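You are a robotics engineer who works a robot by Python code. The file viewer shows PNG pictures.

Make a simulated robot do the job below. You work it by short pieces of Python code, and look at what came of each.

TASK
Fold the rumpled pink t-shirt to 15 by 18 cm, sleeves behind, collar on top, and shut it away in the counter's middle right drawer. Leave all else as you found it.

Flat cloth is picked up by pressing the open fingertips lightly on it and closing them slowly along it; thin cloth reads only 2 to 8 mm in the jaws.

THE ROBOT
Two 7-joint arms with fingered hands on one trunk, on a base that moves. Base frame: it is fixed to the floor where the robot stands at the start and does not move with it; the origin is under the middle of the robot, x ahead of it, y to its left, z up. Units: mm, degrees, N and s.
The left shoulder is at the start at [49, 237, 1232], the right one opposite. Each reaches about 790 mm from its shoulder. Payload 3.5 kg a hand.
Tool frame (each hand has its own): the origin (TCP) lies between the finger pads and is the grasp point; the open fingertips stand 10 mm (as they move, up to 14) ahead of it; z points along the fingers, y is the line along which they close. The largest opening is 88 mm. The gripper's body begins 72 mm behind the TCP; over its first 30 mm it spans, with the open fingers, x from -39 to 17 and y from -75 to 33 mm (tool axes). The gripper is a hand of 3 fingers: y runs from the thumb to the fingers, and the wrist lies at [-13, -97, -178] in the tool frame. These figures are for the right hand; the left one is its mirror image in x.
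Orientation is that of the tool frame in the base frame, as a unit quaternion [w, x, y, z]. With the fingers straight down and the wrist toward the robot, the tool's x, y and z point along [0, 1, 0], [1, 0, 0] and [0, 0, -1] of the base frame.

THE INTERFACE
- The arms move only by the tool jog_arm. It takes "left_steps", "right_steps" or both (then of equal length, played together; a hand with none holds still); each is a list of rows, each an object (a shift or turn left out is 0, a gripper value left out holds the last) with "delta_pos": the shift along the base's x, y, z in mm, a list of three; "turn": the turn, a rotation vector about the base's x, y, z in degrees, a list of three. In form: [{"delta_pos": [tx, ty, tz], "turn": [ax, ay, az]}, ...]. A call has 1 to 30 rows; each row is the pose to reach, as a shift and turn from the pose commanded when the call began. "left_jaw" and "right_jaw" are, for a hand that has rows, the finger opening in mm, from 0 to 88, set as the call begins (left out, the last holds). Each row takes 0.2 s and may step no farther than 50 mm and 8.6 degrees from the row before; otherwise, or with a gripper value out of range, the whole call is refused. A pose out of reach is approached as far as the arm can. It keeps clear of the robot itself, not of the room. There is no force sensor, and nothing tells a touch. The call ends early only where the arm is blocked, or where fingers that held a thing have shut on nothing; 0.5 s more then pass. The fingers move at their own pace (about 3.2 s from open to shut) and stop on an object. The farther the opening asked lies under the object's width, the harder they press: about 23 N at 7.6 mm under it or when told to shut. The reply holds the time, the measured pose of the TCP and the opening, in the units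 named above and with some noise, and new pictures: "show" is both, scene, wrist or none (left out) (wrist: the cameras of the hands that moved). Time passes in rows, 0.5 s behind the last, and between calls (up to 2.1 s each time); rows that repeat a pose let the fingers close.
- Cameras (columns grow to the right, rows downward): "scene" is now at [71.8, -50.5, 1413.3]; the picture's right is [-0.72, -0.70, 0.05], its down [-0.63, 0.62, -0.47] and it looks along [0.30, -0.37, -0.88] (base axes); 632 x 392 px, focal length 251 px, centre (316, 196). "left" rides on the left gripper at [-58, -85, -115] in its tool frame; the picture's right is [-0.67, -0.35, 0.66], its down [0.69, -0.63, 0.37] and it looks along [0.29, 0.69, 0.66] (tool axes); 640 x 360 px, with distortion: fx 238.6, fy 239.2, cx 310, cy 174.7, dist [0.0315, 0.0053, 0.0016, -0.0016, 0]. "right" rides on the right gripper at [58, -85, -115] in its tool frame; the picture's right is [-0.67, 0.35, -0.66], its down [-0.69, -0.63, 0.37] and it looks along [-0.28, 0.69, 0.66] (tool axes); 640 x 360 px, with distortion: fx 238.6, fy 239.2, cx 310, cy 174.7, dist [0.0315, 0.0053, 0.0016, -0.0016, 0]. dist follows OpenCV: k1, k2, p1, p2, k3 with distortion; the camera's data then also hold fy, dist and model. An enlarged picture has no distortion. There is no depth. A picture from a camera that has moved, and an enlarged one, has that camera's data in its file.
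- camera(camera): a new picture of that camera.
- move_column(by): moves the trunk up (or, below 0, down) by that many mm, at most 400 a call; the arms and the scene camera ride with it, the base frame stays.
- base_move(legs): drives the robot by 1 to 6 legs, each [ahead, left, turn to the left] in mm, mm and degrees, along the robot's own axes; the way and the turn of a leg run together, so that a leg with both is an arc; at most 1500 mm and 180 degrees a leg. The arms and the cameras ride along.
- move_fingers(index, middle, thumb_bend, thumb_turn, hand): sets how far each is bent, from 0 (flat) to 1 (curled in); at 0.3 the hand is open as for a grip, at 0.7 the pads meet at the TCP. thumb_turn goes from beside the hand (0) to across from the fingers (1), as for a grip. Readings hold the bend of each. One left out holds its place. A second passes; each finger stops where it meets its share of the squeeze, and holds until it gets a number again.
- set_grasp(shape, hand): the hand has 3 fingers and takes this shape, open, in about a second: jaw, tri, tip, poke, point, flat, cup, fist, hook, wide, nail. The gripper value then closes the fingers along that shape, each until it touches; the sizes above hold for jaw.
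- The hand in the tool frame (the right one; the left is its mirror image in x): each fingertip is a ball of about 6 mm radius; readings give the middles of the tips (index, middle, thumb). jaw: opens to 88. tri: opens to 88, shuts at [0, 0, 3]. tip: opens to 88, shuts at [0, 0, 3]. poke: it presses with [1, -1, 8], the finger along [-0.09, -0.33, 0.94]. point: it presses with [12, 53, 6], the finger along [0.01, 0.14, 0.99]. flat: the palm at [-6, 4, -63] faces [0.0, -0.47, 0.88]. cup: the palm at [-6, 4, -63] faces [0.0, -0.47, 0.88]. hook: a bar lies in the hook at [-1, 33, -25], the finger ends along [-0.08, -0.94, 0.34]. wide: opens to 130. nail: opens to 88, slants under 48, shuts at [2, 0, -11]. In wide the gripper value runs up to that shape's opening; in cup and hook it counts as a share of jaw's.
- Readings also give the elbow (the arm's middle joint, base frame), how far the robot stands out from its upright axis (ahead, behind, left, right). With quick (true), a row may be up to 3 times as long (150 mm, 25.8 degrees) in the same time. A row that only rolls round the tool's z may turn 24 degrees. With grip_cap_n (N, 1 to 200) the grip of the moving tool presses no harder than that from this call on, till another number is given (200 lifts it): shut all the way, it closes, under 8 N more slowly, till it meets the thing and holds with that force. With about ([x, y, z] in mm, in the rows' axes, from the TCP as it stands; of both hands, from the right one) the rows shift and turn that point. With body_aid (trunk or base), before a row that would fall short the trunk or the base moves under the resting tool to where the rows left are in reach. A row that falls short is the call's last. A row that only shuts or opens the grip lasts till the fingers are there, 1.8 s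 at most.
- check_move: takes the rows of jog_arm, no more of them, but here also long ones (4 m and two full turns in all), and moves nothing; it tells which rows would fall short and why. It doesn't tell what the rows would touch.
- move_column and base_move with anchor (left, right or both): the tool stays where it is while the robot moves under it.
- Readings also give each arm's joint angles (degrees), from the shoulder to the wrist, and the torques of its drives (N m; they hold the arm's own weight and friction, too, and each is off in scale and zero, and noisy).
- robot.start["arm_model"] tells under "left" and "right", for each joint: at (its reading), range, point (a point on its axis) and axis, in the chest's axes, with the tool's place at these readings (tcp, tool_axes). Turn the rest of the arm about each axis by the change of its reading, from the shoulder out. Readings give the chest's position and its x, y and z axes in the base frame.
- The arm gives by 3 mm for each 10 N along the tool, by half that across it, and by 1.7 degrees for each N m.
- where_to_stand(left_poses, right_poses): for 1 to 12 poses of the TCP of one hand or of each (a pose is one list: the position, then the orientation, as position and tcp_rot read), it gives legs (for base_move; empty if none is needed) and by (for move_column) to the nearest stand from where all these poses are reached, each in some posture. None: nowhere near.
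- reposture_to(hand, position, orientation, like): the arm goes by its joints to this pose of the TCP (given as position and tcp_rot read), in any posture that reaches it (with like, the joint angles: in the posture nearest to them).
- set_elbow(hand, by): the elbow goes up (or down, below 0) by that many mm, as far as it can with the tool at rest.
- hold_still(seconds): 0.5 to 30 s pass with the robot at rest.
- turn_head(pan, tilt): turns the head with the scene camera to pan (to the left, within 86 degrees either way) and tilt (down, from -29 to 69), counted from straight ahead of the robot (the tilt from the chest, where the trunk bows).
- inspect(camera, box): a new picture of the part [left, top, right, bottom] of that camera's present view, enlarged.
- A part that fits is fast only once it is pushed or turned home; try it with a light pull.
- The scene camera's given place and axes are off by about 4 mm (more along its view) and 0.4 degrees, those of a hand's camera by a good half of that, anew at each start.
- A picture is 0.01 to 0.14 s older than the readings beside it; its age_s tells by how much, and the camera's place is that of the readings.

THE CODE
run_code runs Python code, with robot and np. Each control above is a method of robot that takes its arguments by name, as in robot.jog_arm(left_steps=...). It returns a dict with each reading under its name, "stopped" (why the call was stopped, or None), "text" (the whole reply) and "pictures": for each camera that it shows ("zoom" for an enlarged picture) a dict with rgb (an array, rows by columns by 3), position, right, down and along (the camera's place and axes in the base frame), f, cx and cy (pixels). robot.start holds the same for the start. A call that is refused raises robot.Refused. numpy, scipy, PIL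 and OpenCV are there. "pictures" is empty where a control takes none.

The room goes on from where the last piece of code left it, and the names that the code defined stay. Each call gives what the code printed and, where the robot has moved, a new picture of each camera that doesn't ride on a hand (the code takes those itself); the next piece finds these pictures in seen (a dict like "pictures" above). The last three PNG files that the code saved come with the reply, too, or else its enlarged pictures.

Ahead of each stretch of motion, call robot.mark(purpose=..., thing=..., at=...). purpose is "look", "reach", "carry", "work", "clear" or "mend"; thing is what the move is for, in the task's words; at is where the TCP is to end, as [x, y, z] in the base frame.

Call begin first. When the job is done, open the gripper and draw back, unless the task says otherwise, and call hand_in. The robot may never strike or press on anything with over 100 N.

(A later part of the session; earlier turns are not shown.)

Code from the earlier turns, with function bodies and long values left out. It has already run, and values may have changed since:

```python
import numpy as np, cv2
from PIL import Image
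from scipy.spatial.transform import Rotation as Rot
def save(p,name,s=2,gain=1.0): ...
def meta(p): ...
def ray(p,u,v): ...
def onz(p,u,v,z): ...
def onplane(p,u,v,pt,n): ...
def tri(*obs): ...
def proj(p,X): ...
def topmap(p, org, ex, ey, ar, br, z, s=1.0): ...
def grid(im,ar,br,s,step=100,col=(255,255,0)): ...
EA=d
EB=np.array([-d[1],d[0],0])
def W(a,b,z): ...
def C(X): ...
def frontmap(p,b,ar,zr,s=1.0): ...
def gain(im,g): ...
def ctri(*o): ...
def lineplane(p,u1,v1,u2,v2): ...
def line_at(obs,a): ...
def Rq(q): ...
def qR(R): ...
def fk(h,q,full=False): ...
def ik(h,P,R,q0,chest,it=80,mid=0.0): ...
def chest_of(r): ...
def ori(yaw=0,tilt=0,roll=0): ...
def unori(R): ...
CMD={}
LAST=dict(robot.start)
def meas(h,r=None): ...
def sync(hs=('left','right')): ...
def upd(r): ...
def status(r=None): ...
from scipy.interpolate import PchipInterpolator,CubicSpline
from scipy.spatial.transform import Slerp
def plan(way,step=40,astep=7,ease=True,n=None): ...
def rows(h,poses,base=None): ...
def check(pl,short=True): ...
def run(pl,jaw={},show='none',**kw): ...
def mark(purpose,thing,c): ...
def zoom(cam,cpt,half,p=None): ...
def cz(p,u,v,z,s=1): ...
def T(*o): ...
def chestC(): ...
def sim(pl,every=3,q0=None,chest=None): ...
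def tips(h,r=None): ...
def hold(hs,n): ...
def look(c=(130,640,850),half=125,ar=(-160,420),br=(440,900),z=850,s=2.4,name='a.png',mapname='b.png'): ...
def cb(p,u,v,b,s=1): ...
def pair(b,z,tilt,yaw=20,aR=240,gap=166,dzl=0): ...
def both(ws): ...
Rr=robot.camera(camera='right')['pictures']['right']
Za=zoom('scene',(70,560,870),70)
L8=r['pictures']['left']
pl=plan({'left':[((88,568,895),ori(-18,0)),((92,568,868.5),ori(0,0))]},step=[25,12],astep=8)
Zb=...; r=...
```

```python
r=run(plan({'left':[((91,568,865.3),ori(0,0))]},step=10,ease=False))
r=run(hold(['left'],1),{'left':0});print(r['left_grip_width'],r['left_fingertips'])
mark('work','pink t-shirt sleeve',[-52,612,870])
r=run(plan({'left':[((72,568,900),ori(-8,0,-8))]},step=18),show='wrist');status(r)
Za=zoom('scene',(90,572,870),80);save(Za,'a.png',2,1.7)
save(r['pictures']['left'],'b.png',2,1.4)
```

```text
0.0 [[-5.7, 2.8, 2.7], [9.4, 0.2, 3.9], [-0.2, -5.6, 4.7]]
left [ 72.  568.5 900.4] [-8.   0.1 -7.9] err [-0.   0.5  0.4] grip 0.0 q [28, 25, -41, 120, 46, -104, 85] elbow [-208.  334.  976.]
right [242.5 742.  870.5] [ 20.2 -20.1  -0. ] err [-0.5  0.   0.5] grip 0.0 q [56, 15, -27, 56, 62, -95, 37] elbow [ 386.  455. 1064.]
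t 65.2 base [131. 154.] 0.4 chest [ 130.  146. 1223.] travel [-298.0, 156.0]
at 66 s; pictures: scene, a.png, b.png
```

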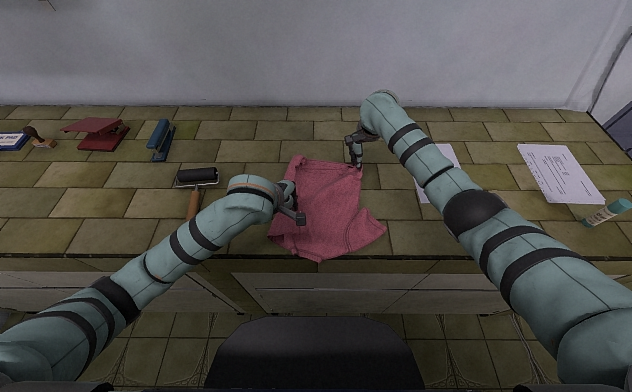

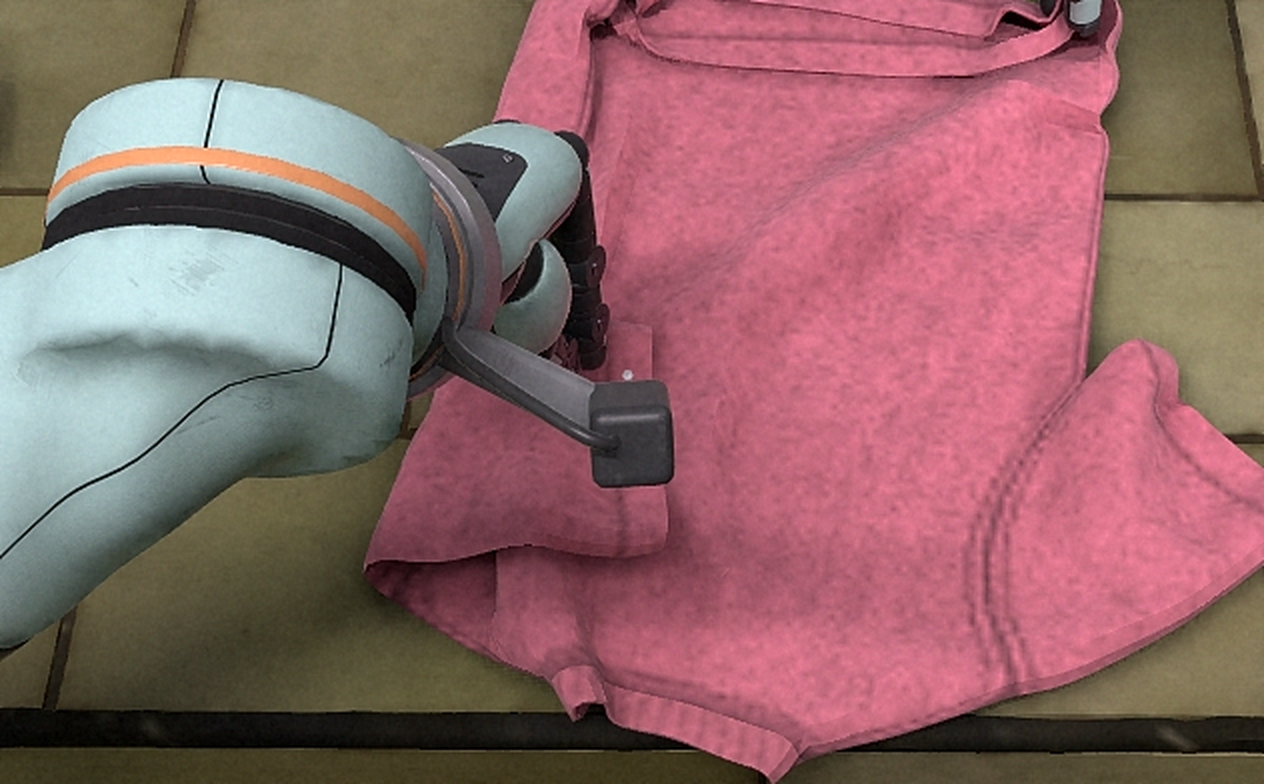

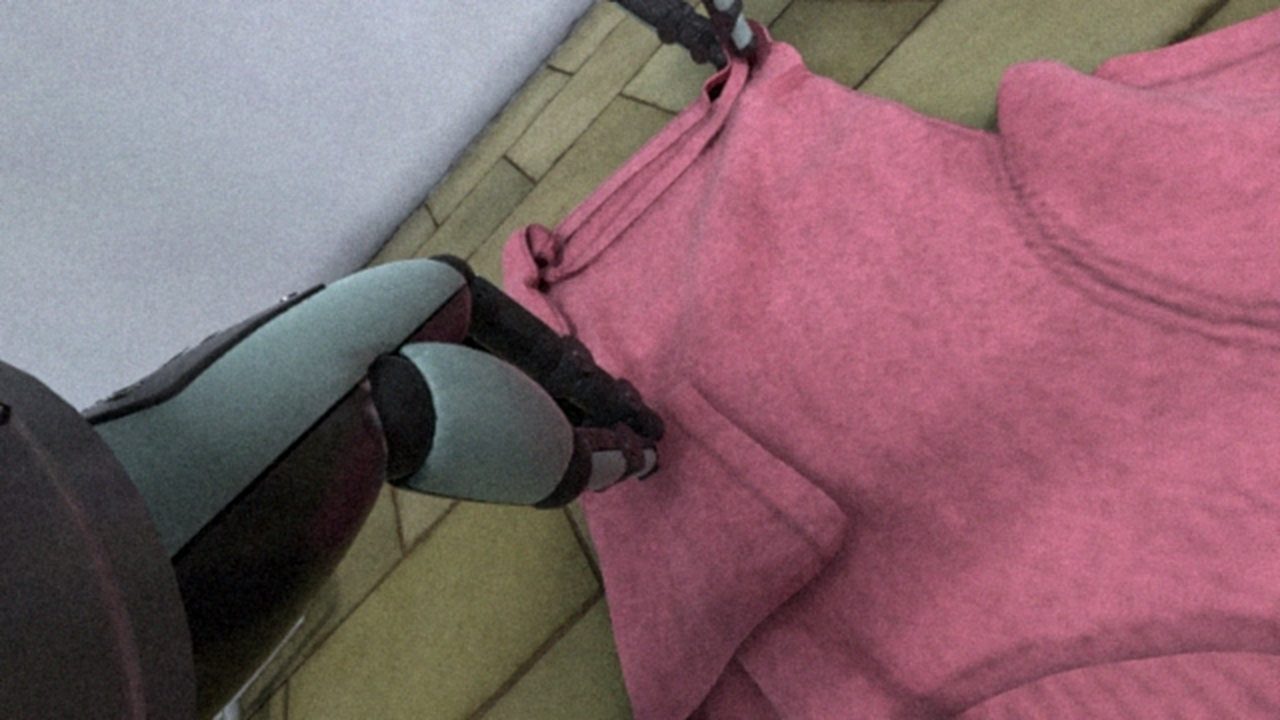

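```python
L9=LAST_P=r['pictures']['left']
Zb=zoom('left',(95,565,860),85);save(Zb,'b.png',2,1.8)
print('top corner',T((Za,665,545,2),(L9,842,530,2)))
print('under corner',T((Za,652,326,2),(L9,689,385,2)))
print(cz(Za,665,550,863,2),cz(Za,652,326,861,2))
```

```text
top corner (array([ 98.1, 522.2, 862.6]), [2.4, 2.4])
under corner (array([ 91.5, 615.2, 840.8]), [0.7, 0.7])
[100.5 520.5 863. ] [ 93.5 602.6 861. ]
at 66 s; pictures: b.png
```

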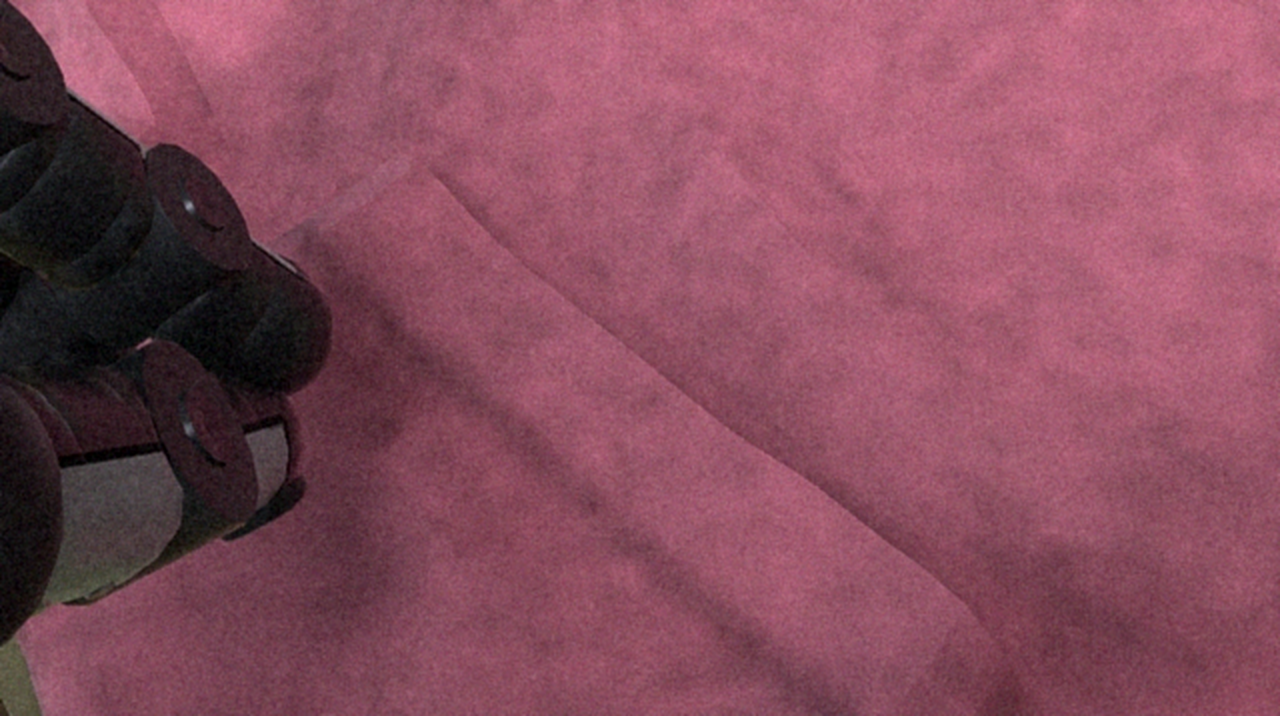

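```python
mark('mend','pink t-shirt sleeve',[90,563,863.5])
pl=plan({'left':[((90,563,882),ori(2,0))]},step=5,astep=3)
r=run(pl,{'left':86})
if r['left_grip_width']<80: r=run(hold(['left'],1),{'left':86})
print(r['left_grip_width'])
r=run(plan({'left':[((90,563,863.3),ori(2,0))]},step=12));print(tips('left'))
Zb=zoom('left',(92,563,860),110);save(Zb,'a.png',2,1.8)
r=run(hold(['left'],1),{'left':0});print(r['left_grip_width'],r['left_fingertips'])
Zb=zoom('left',(92,563,860),110);save(Zb,'b.png',2,1.8)
Za=zoom('scene',(90,572,870),80);save(Za,'c.png',2,1.7)
```

```text
86.3
[[ 93.7 608.2 860. ]
 [ 80.3 610.8 862.2]
 [ 91.4 512.4 862.6]]
STOPPED: stopped in row 1 (left hand): the held thing left the tool; the commanded pose is now the measured one
time: 74.2
left_position: [472.8, -318.6, 863.7]
left_tcp_rot: [0.0, 0.834, 0.552, 0.0]
left_grip_width: 0.0
left_shape: jaw
left_bend: [0.52, 0.76, 0.7, 1.0]
left_fingertips: [[-4.4, 24.6, 3.9], [7.5, -11.2, -2.1], [-3.8, 22.5, -8.0]]
left_joint angles: [27.4, 15.5, -47.5, 111.6, 34.9, -115.3, 95.9]
left_joint torques: [8.15, -1.07, 1.65, 4.53, -0.33, 0.11, 0.1]
left_elbow: [364.0, 6.0, 958.0]
right_position: [571.0, -532.4, 870.6]
right_tcp_rot: [-0.128, 0.724, 0.667, -0.118]
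right_grip_width: 0.0
right_shape: jaw
right_bend: [0.71, 0.72, 0.7, 1.0]
right_fingertips: [[5.4, 0.9, 2.8], [-8.7, 
0.0 [[-4.4, 24.6, 3.9], [7.5, -11.2, -2.1], [-3.8, 22.5, -8.0]]
at 74 s; pictures: scene, a.png, b.png, c.png
```

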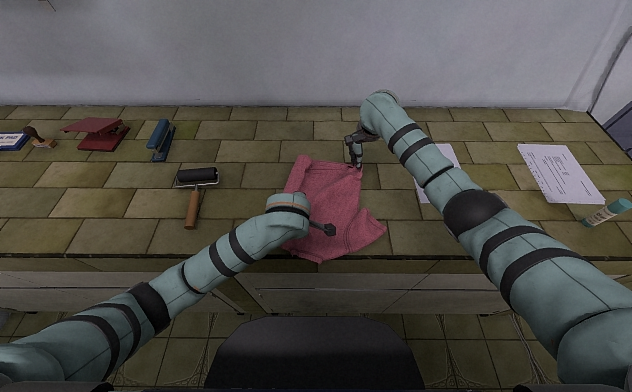

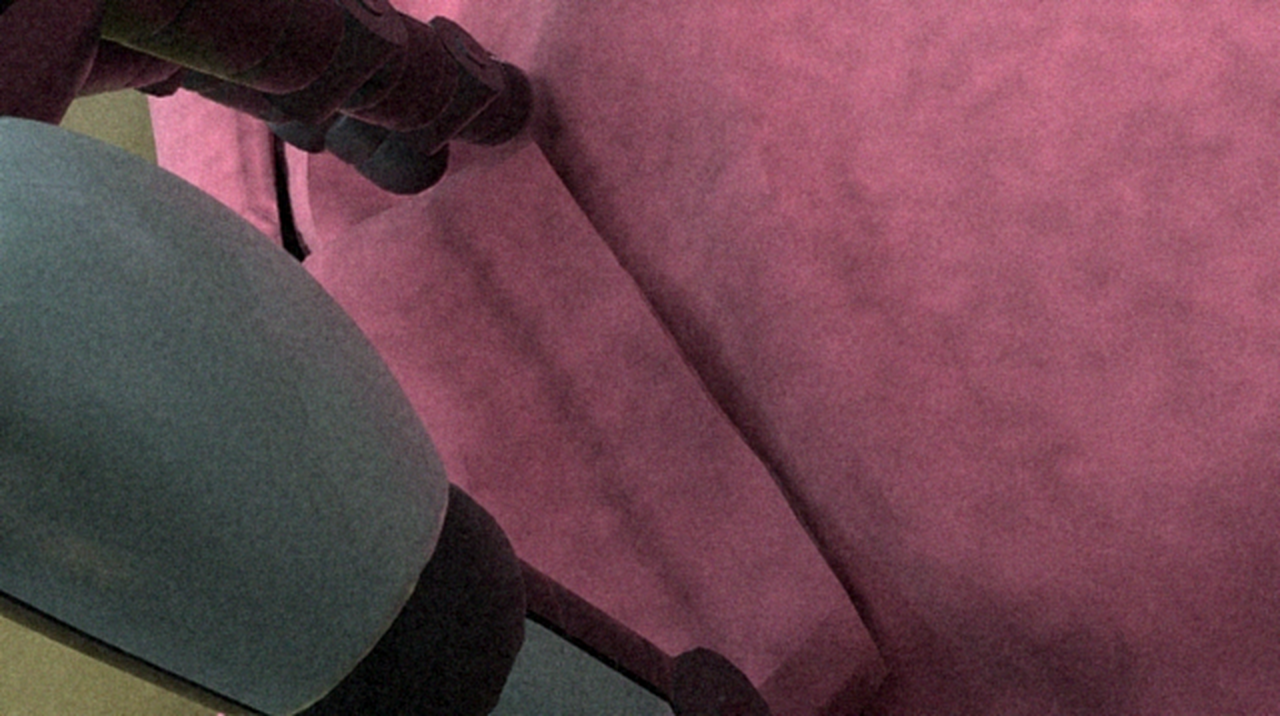

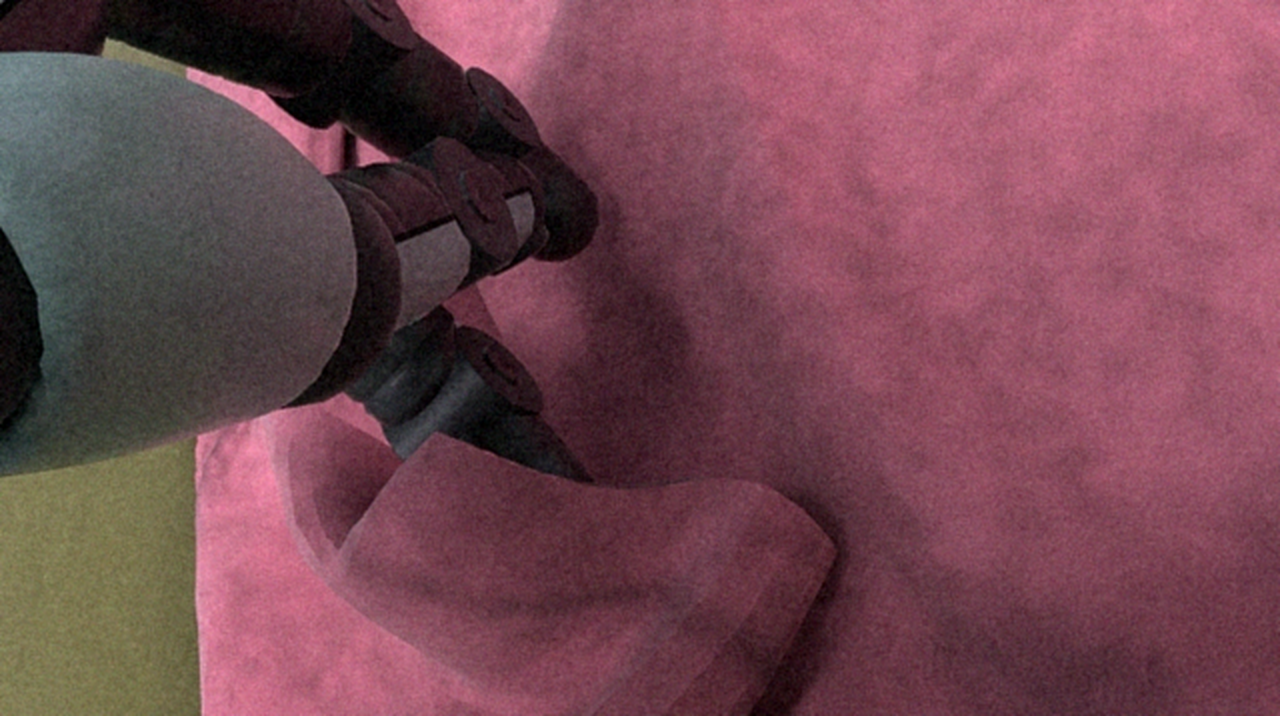

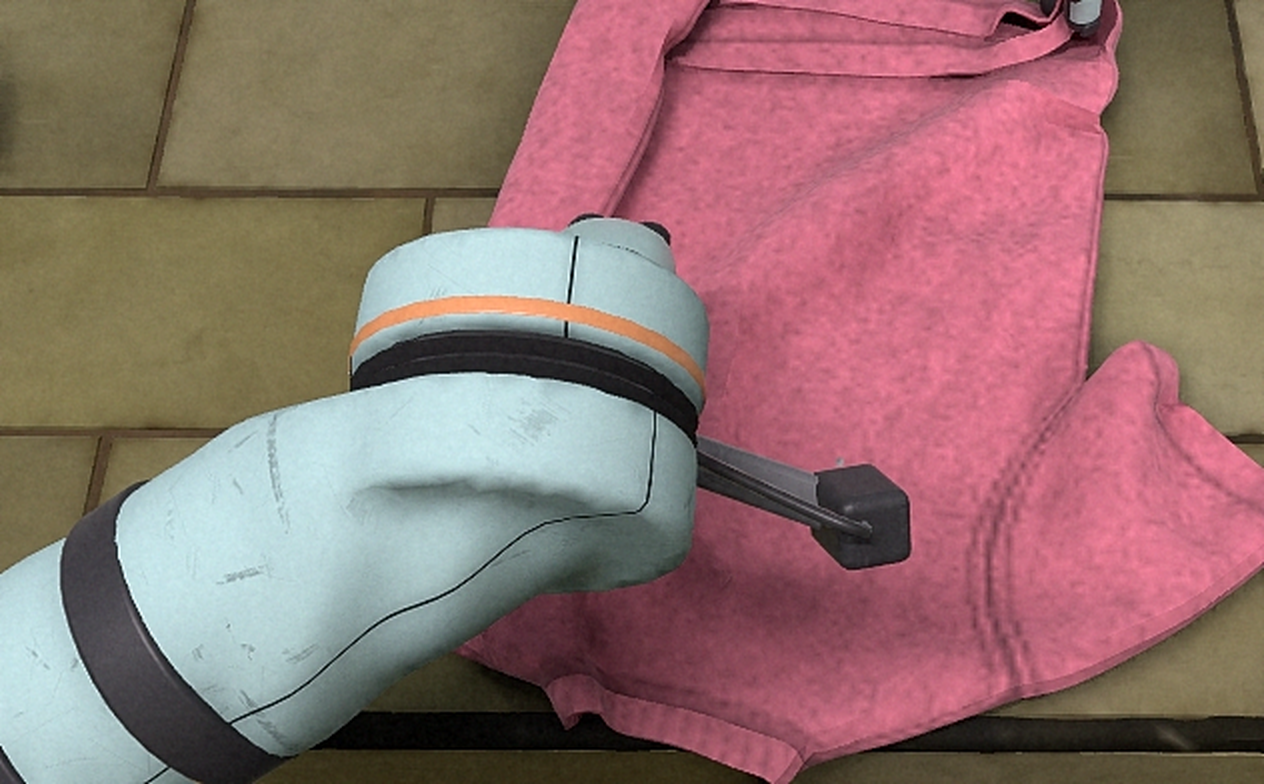

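```python
status();print(tips('left'))
L10=robot.camera(camera='left')['pictures']['left'];save(L10,'a.png',2,1.5)
Rr=robot.camera(camera='right')['pictures']['right'];save(Rr,'c.png',2,1.3)
```

```text
STOPPED stopped in row 1 (left hand): the held thing left the tool; the commanded pose is now the measured one
left [ 90.1 563.  863.7] [1.9 0.  0. ] err [0. 0. 0.] grip 0.0 q [27, 16, -48, 112, 35, -115, 96] elbow [-159.  328.  958.]
right [242.7 742.  870.6] [ 20.2 -20.1  -0. ] err [-0.3  0.   0.6] grip 0.0 q [56, 15, -27, 56, 62, -95, 37] elbow [ 386.  455. 1064.]
t 74.2 base [131. 154.] 0.4 chest [ 130.  146. 1223.] travel [-299.0, 156.0]
[[ 93.7 587.7 859.8]
 [ 82.9 551.5 865.8]
 [ 93.1 585.6 871.7]]
at 74 s; pictures: a.png, c.png
```

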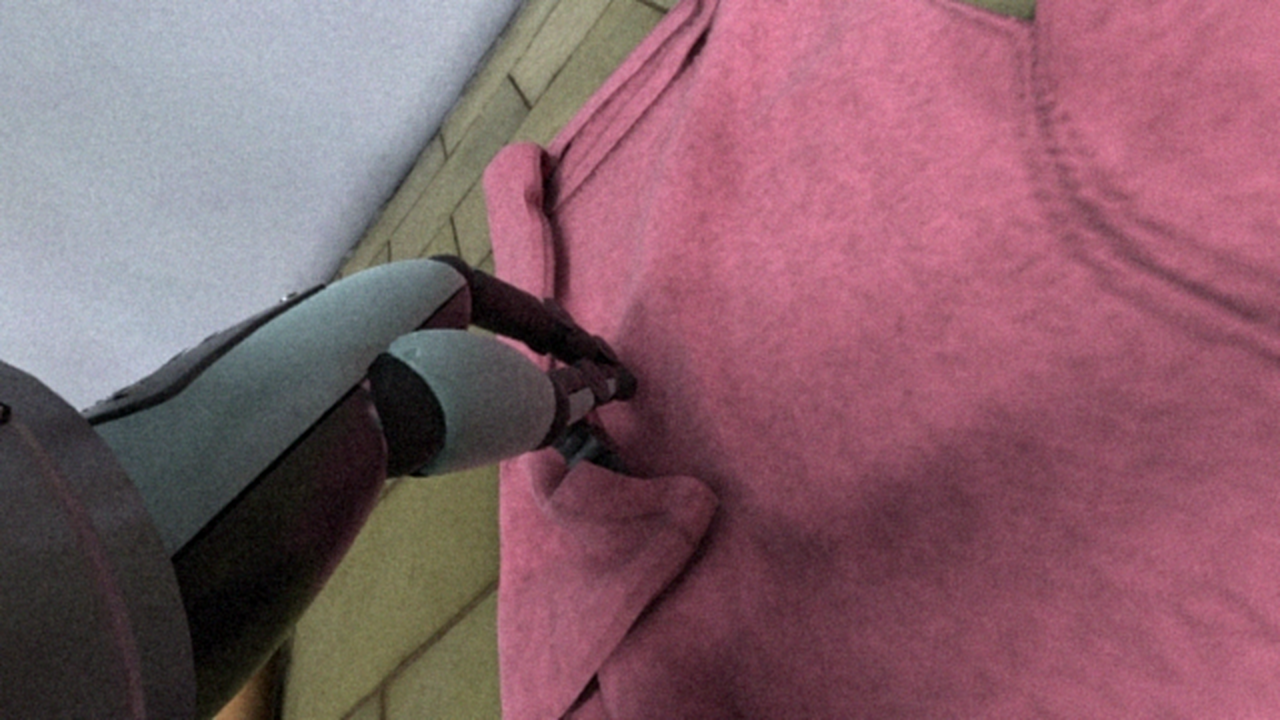

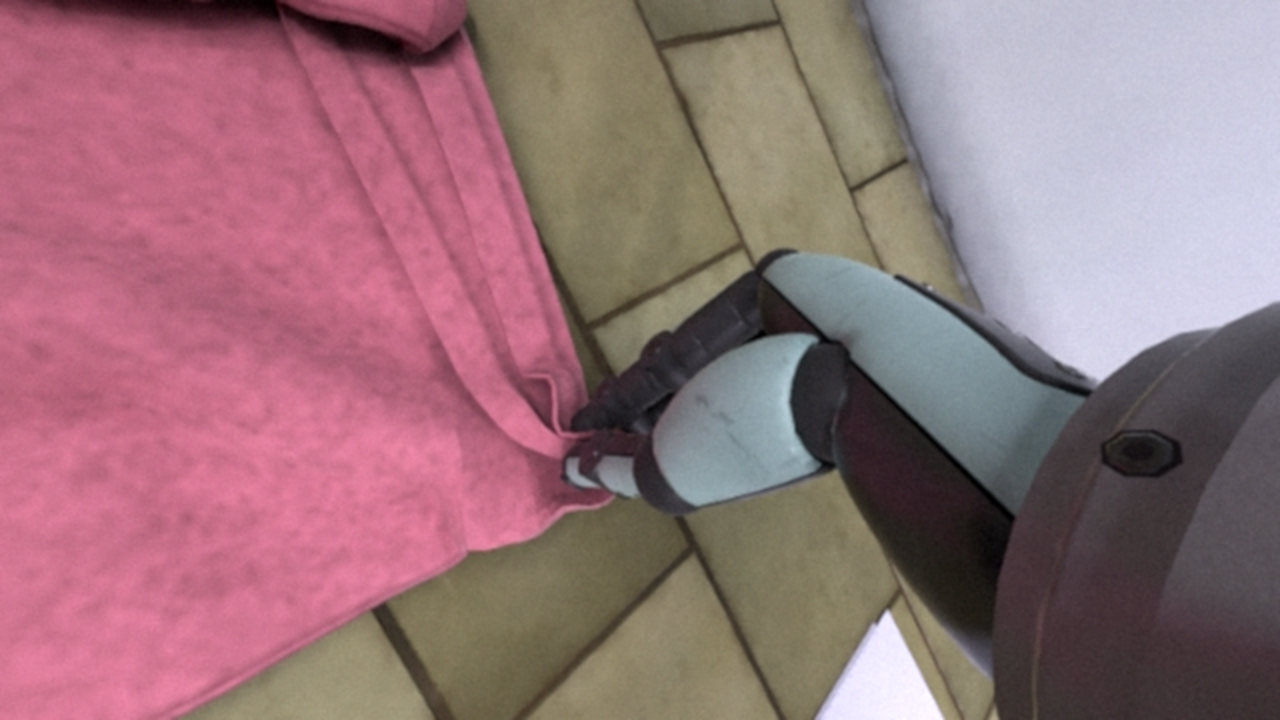

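```python
sync(['left'])
ws_l=[((92,570,880),ori(0,0)),((130,565,915),ori(-30,0)),((268,540,905),ori(-95,0))]
ws_r=[((243,744,882),ori(20,-17)),((252,742,915),ori(38,-8)),((262,725,905),ori(70,0))]
pl=plan({'left':ws_l,'right':ws_r},step=[5,22,30],astep=[2,7,7.5])
fut={'left':ws_l+[((268,540,860),ori(-95)),((160,540,1060),ori(-92,-10)),((20,530,1195),ori(-90,-10)),((200,530,1080),ori(-90,-15)),((330,545,875),ori(-90,-15))],
     'right':ws_r+[((262,725,860),ori(70)),((150,735,1030),ori(70,15)),((20,735,1150),ori(70,25)),((180,735,1040),ori(70,20)),((295,740,872),ori(70,15))]}
pf=plan(fut);check(pl);check(pf);sim(pf,5)
```

```text
Traceback (most recent call last):
  File "code43", line 5, in <module>
    pl=plan({'left':ws_l,'right':ws_r},step=[5,22,30],astep=[2,7,7.5])
  File "code10", line 34, in plan
    seg=np.array([max(max(np.linalg.norm(Ps[h][k+1]-Ps[h][k])/steps[k],np.degrees((Rs[h][k+1]*Rs[h][k].inv()).magnitude())/astep) for h in hs) for k in range(K)])
                  ~~~^^^^^^^^^^^^^^^^^^^^^^^^^^^^^^^^^^^^^^^^^^^^^^^^^^^^^^^^^^^^^^^^^^^^^^^^^^^^^^^^^^^^^^^^^^^^^^^^^^^^^^^^^^^^^^^^^^^^^^^^^
  File "code10", line 34, in <genexpr>
    seg=np.array([max(max(np.linalg.norm(Ps[h][k+1]-Ps[h][k])/steps[k],np.degrees((Rs[h][k+1]*Rs[h][k].inv()).magnitude())/astep) for h in hs) for k in range(K)])
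                      ~~~^^^^^^^^^^^^^^^^^^^^^^^^^^^^^^^^^^^^^^^^^^^^^^^^^^^^^^^^^^^^^^^^^^^^^^^^^^^^^^^^^^^^^^^^^^^^^^^^^^^^^^^^
ValueError: The truth value of an array with more than one element is ambiguous. Use a.any() or a.all()
at 74 s; pictures: none, as the robot has not moved
```

```python
def plan(way,step=40,astep=7,ease=True,n=None):
    hs=list(way);K=len(way[hs[0]])
    Ps={h:np.array([CMD[h][0]]+[np.array(w[0],float) for w in way[h]]) for h in hs}
    Rs={h:Rot.concatenate([CMD[h][1]]+[w[1] for w in way[h]]) for h in hs}
    steps=np.broadcast_to(step,(K,));asteps=np.broadcast_to(astep,(K,))
    seg=np.array([max(max(np.linalg.norm(Ps[h][k+1]-Ps[h][k])/steps[k],np.degrees((Rs[h][k+1]*Rs[h][k].inv()).magnitude())/asteps[k]) for h in hs) for k in range(K)])
    seg=np.maximum(seg,0.3);T=np.r_[0,np.cumsum(seg)]
    N=n or int(np.ceil(T[-1]+(1 if ease else 0)))
    while True:
        u=np.arange(1,N+1)/N
        if ease and N>2:
            e=min(1.0/N*1.2,0.3);v=1/(1-e)
            u=np.where(u<e,v*u*u/(2*e),np.where(u>1-e,1-v*(1-u)**2/(2*e),v*(u-e/2)))
        t=np.clip(u*T[-1],0,T[-1]);out={};ok=True
        for h in hs:
            P=PchipInterpolator(T,Ps[h])(t) if K>1 else Ps[h][0]+np.outer(t/T[-1],Ps[h][1]-Ps[h][0])
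            R=Slerp(T,Rs[h])(t);out[h]=[(P[i],R[i]) for i in range(N)]
            pp=np.vstack([Ps[h][0],P]);rr=Rot.concatenate([Rs[h][0],R])
            if np.linalg.norm(np.diff(pp,axis=0),axis=1).max()>49 or np.degrees((rr[1:]*rr[:-1].inv()).magnitude()).max()>8.4: ok=False
        if ok: return out
        N+=1
pl=plan({'left':ws_l,'right':ws_r},step=[5,22,30],astep=[2,7,7.5])
fut={'left':ws_l+[((268,540,860),ori(-95)),((160,540,1060),ori(-92,-10)),((20,530,1195),ori(-90,-10)),((200,530,1080),ori(-90,-15)),((330,545,875),ori(-90,-15))],
     'right':ws_r+[((262,725,860),ori(70)),((150,735,1030),ori(70,15)),((20,735,1150),ori(70,25)),((180,735,1040),ori(70,20)),((295,740,872),ori(70,15))]}
pf=plan(fut);check(pl);check(pf);sim(pf,5)
```

```text
18 rows: every row is in reach
42 rows: every row is in reach
left 0 [ 92. 570. 879.] [0. 0. 0.] e0 [29, 15, -46, 112, 37, -116, 94] elb [-156.  338.  961.] wr [  79.  473. 1056.]
left 5 [132. 565. 915.] [-31.   0.   0.] e0 [39, 22, -49, 114, 53, -101, 69] elb [-182.  387. 1002.] wr [  71.  489. 1093.]
left 10 [213. 550. 913.] [-63.   0.   0.] e0 [51, 18, -56, 101, 66, -81, 37] elb [-147.  430. 1036.] wr [ 121.  518. 1091.]
left 15 [268. 540. 905.] [-95.   0.   0.] e0 [60, 10, -60, 82, 89, -74, -4] elb [ -93.  454. 1065.] wr [ 173.  561. 1083.]
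left 20 [217. 540. 965.] [-93.  -6.  -0.] e0 [67, 20, -60, 95, 98, -84, 9] elb [-133.  478. 1110.] wr [ 140.  557. 1151.]
left 25 [  82.  535. 1141.] [-91. -10.   0.] e0 [83, 49, -51, 111, 131, -97, 18] elb [-245.  473. 1245.] wr [  18.  549. 1333.]
left 30 [  63.  530. 1172.] [-90. -12.   0.] e0 [89, 54, -53, 112, 138, -98, 19] elb [-258.  463. 1280.] wr [   5.  543. 1366.]
left 35 [ 230.  531. 1048.] [-90. -15.   0.] e0 [88, 21, -67, 93, 112, -88, 24] elb [-101.  506. 1216.] wr [ 182.  543. 1244.]
left 40 [324. 544. 890.] [-90. -15.   0.] e0 [77, -5, -72, 58, 94, -74, 5] elb [   9.  461. 1126.] wr [ 277.  556. 1087.]
left 41 [330. 545. 875.] [-90. -15.   0.] e0 [76, -8, -73, 53, 93, -73, 2] elb [  19.  453. 1120.] wr [ 282.  558. 1072.]
right 0 [243. 744. 881.] [ 20. -18.   0.] e0 [55, 17, -27, 59, 62, -95, 38] elb [ 394.  454. 1061.] wr [ 268.  712. 1080.]
right 5 [252. 742. 915.] [39. -8.  0.] e0 [51, 24, -26, 72, 72, -90, 19] elb [ 436.  442. 1056.] wr [ 307.  694. 1104.]
right 10 [259. 732. 913.] [54. -4.  1.] e0 [49, 27, -26, 71, 83, -87, -1] elb [ 453.  436. 1055.] wr [ 336.  695. 1097.]
right 15 [262. 725. 905.] [70. -0.  0.] e0 [49, 27, -24, 67, 94, -88, -22] elb [ 454.  435. 1055.] wr [ 357.  704. 1083.]
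right 20 [208. 731. 948.] [70.  9.  0.] e0 [51, 24, -22, 70, 94, -85, -20] elb [ 438.  441. 1055.] wr [ 328.  701. 1109.]
right 25 [  76.  735. 1102.] [70. 20.  0.] e0 [66, 16, -23, 72, 93, -81, -4] elb [ 377.  485. 1116.] wr [ 223.  695. 1237.]
right 30 [  58.  735. 1127.] [70. 23.  0.] e0 [69, 16, -24, 71, 93, -77, -4] elb [ 371.  489. 1126.] wr [ 212.  693. 1253.]
right 35 [ 207.  735. 1012.] [70. 19.  0.] e0 [51, 27, -18, 75, 102, -82, -20] elb [ 455.  441. 1064.] wr [ 351.  696. 1148.]
right 40 [290. 740. 884.] [70. 15.  0.] e0 [44, 25, -13, 57, 103, -83, -44] elb [ 458.  418. 1036.] wr [ 426.  703. 1030.]
right 41 [295. 740. 872.] [70. 15. -0.] e0 [44, 25, -12, 55, 102, -82, -47] elb [ 455.  418. 1035.] wr [ 431.  704. 1019.]
at 74 s; pictures: scene
```

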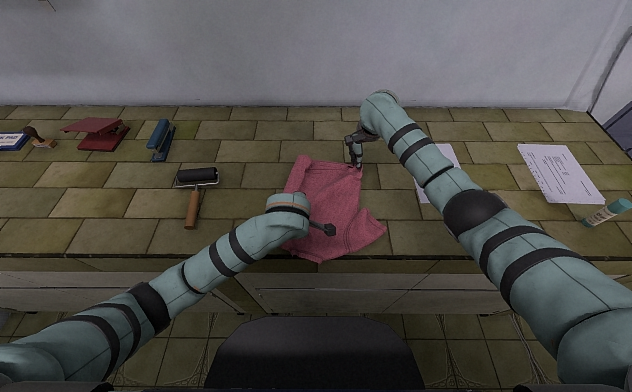

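```python
mark('reach','pink t-shirt',[262,725,860])
r=run(pl,{'left':38,'right':38},show='wrist');status(r);print(tips('left'),tips('right'))
Z7=look((170,620,850),115,ar=(-20,380),br=(440,820),z=853,s=2.8)
L11=r['pictures']['left'];R11=r['pictures']['right']
Image.fromarray(gain(np.vstack([cv2.resize(L11['rgb'],None,fx=1.7,fy=1.7),cv2.resize(R11['rgb'],None,fx=1.7,fy=1.7)]),1.3)).save('c.png')
```

```text
left [267.8 539.9 904.7] [-94.9  -0.1  -0.1] err [-0.2 -0.1 -0.3] grip 35.3 q [57, 9, -55, 83, 87, -79, -4] elbow [ -89.  442. 1051.]
right [261.8 724.3 905.6] [70.   0.  -0.1] err [-0.2 -0.7  0.6] grip 38.8 q [48, 24, -19, 68, 90, -93, -21] elbow [ 445.  429. 1045.]
t 78.9 base [131. 154.] 0.4 chest [ 131.  147. 1223.] travel [-299.0, 156.0]
[[290.9 532.8 901.5]
 [292.9 546.4 900.4]
 [243.1 541.4 901.9]] [[236.8 728.2 902.3]
 [242.  741.3 902.8]
 [287.1 715.3 904.1]]
at 79 s; pictures: scene, a.png, b.png, c.png
```

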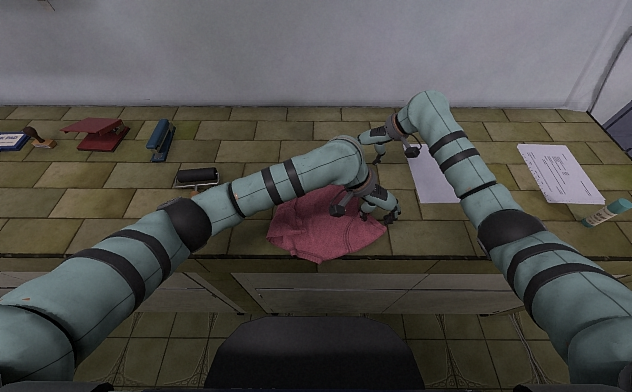

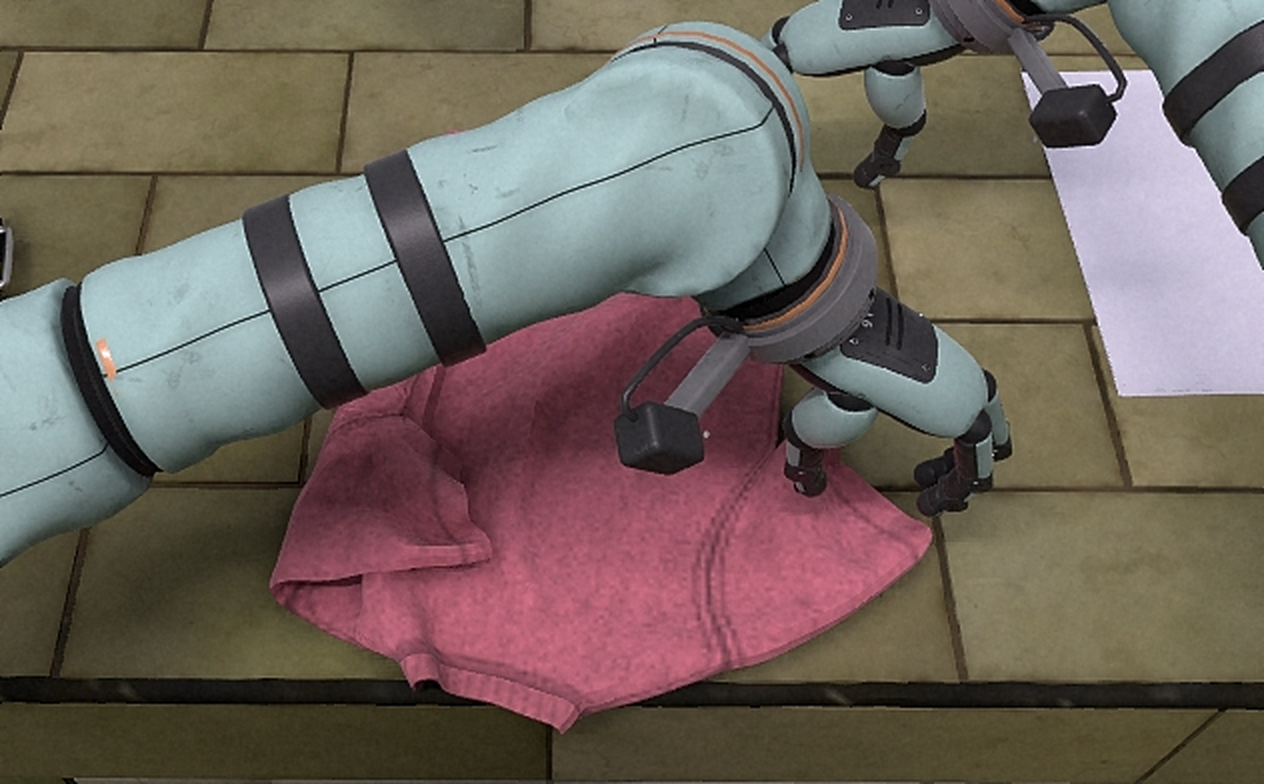

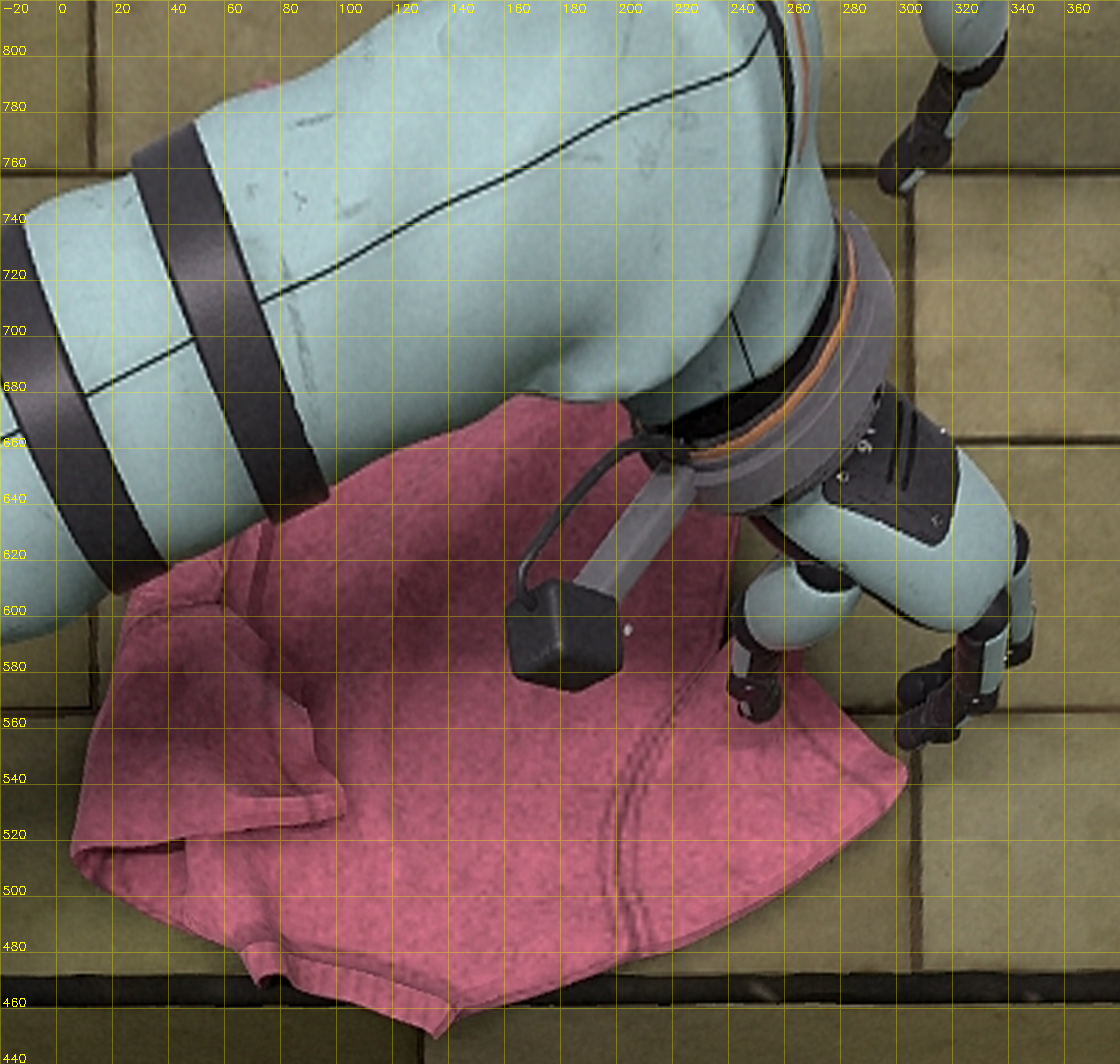

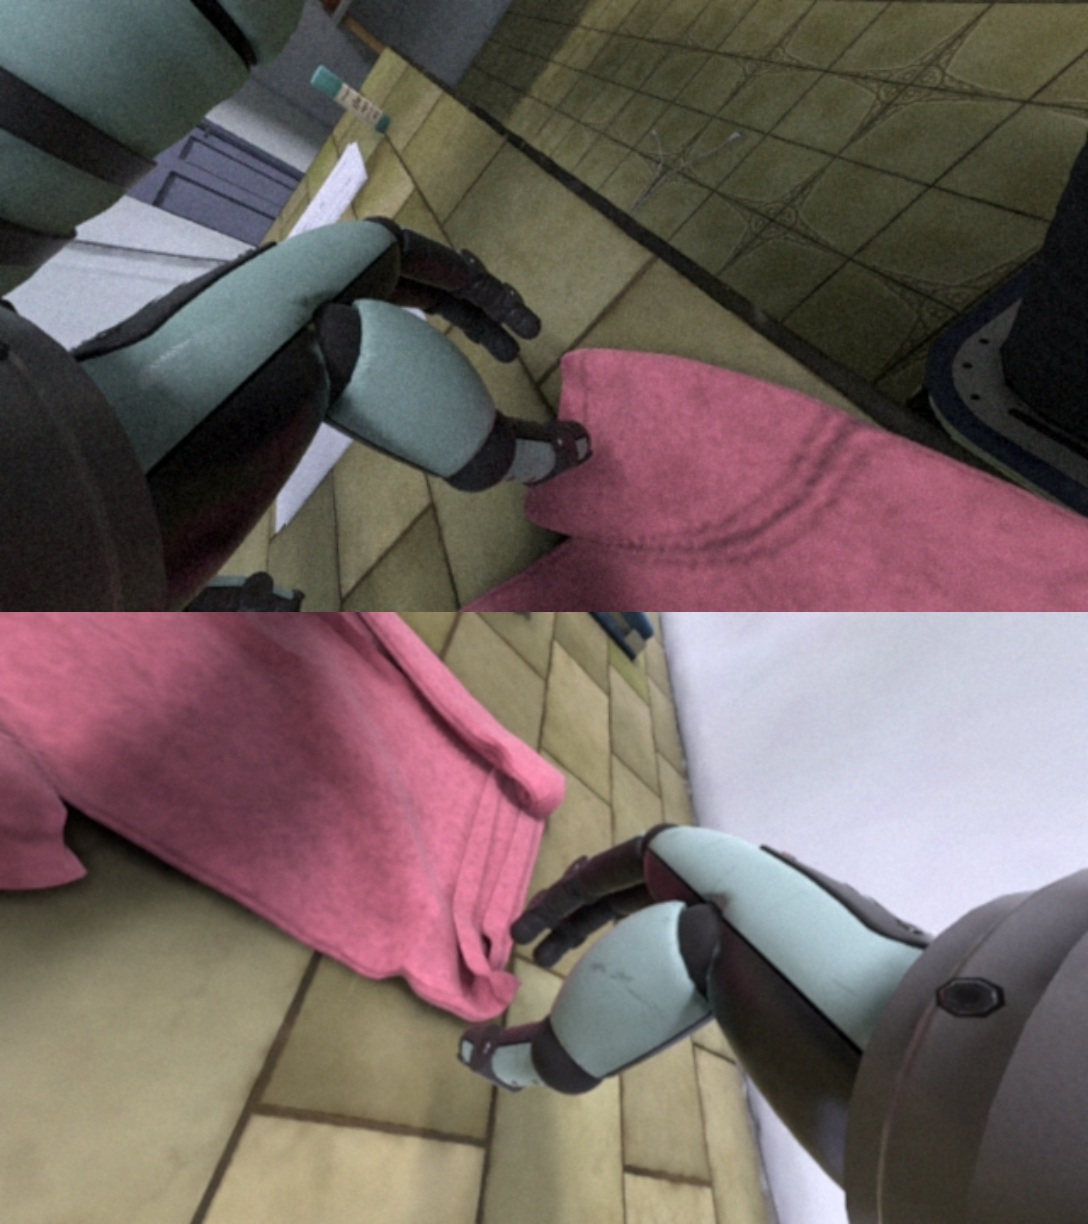

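```python
Zr=zoom('right',(245,730,855),75);save(Zr,'a.png',2,1.5)
ar=(140,320);br=(580,800)
im=grid(gain(topmap(R11,[0,0,0],EA,EB,ar,br,852,4.5),1.2),ar,br,4.5,20)
Image.fromarray(im).save('b.png')
ar=(180,330);br=(460,620)
im=grid(gain(topmap(L11,[0,0,0],EA,EB,ar,br,853,5),1.6),ar,br,5,20)
Image.fromarray(im).save('c.png')
```

```text
at 79 s; pictures: a.png, b.png, c.png
```

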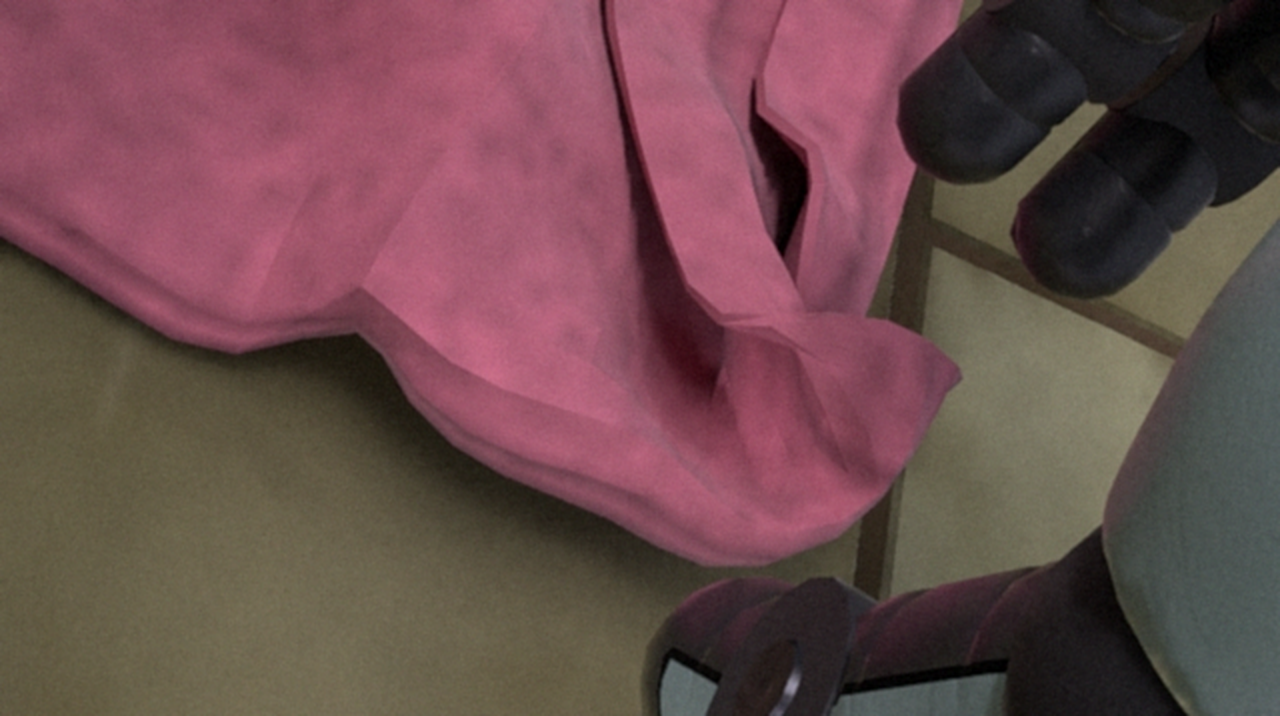

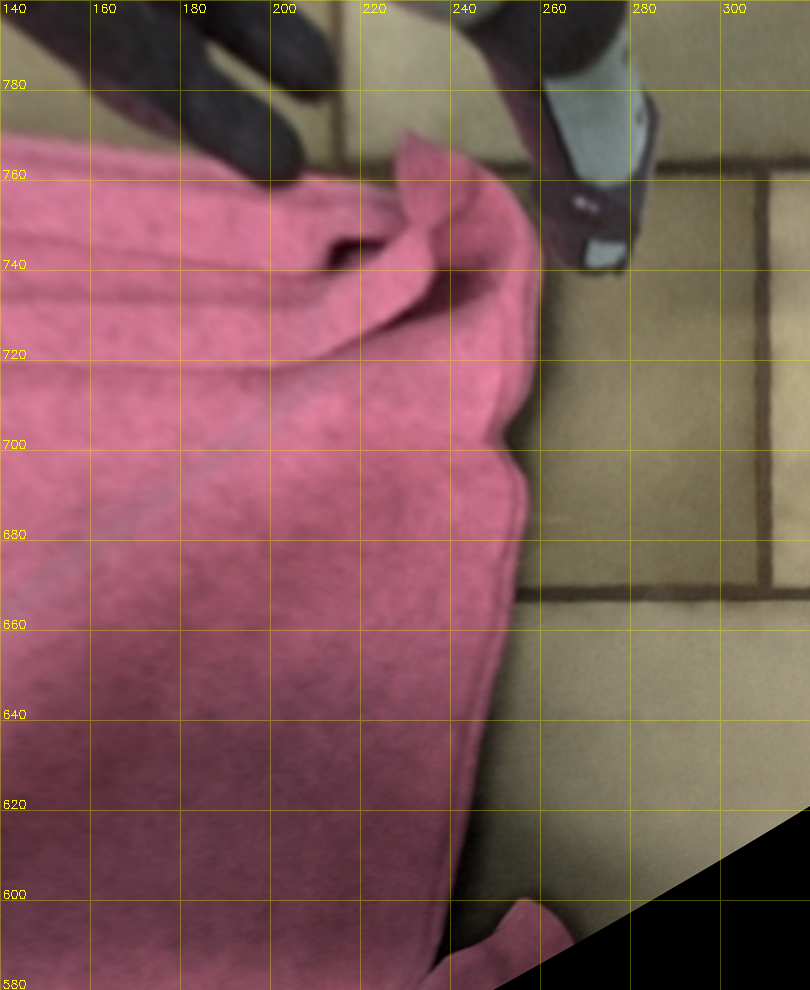

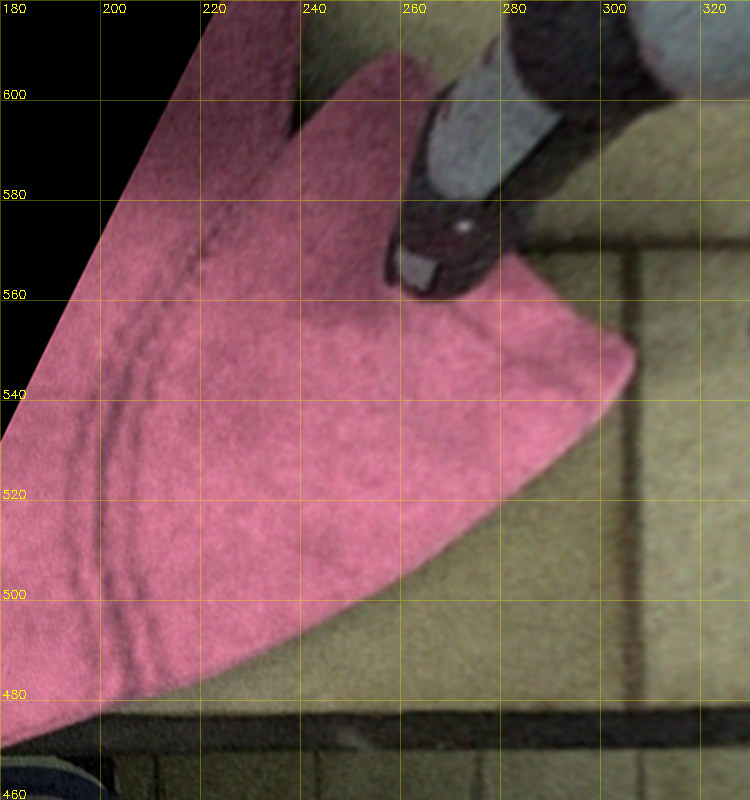

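```python
t0=(LAST['left_joint torques'],LAST['right_joint torques'])
pl=plan({'left':[((270,527,880),ori(-95)),((270,526,859.5),ori(-95))],'right':[((251,701,880),ori(72)),((250,700,859.5),ori(72))]},step=[20,10])
r=run(pl);status(r);print(tips('left'),tips('right'));print(t0,r['left_joint torques'],r['right_joint torques'])
r=run(hold(['left','right'],1),{'left':0,'right':0});print(r['left_fingertips'],r['right_fingertips']);status(r)
Zl=zoom('left',(270,526,858),90);save(Zl,'a.png',1.6,1.8)
Zr=zoom('right',(250,700,858),90);save(Zr,'b.png',1.6,1.5)
```

```text
left [269.6 526.  859.2] [-94.9  -0.2  -0.3] err [-0.4 -0.  -0.3] grip 35.3 q [52, 7, -58, 80, 82, -74, -8] elbow [ -86.  424. 1029.]
right [249.4 699.4 860.1] [72.1  0.   0. ] err [-0.6 -0.6  0.6] grip 38.8 q [42, 22, -20, 70, 87, -89, -25] elbow [ 441.  409. 1021.]
t 80.1 base [131. 154.] 0.4 chest [ 131.  146. 1223.] travel [-299.0, 156.0]
[[292.8 518.9 856. ]
 [294.7 532.4 854.9]
 [244.9 527.5 856.5]] [[224.3 702.3 856.8]
 [229.  715.6 857.3]
 [274.9 691.3 858.6]]
([11.9, -0.16, 3.63, 3.47, 0.16, 0.38, 0.14], [14.03, 4.49, 3.7, 3.76, 0.14, 0.18, 0.14]) [11.55, -1.18, 3.41, 3.81, 0.09, 0.37, 0.14] [13.43, 3.29, 3.53, 3.92, 0.14, 0.24, 0.11]
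[[-5.5, -1.4, 3.2], [8.4, -1.7, 2.6], [1.0, 1.8, 1.6]] [[5.0, -3.3, 2.8], [-9.5, -1.8, 3.0], [-0.4, 0.9, 1.1]]
left [269.6 526.1 859.5] [-94.9  -0.1  -0.1] err [-0.4  0.1  0. ] grip 0.0 q [52, 7, -58, 80, 82, -74, -8] elbow [ -86.  424. 1029.]
right [249.3 699.5 860.3] [72.1  0.  -0.1] err [-0.7 -0.5  0.8] grip 0.0 q [42, 22, -20, 70, 87, -89, -25] elbow [ 441.  409. 1021.]
t 85.3 base [131. 154.] 0.4 chest [ 131.  146. 1223.] travel [-299.0, 156.0]
at 87 s; pictures: scene, a.png, b.png
```

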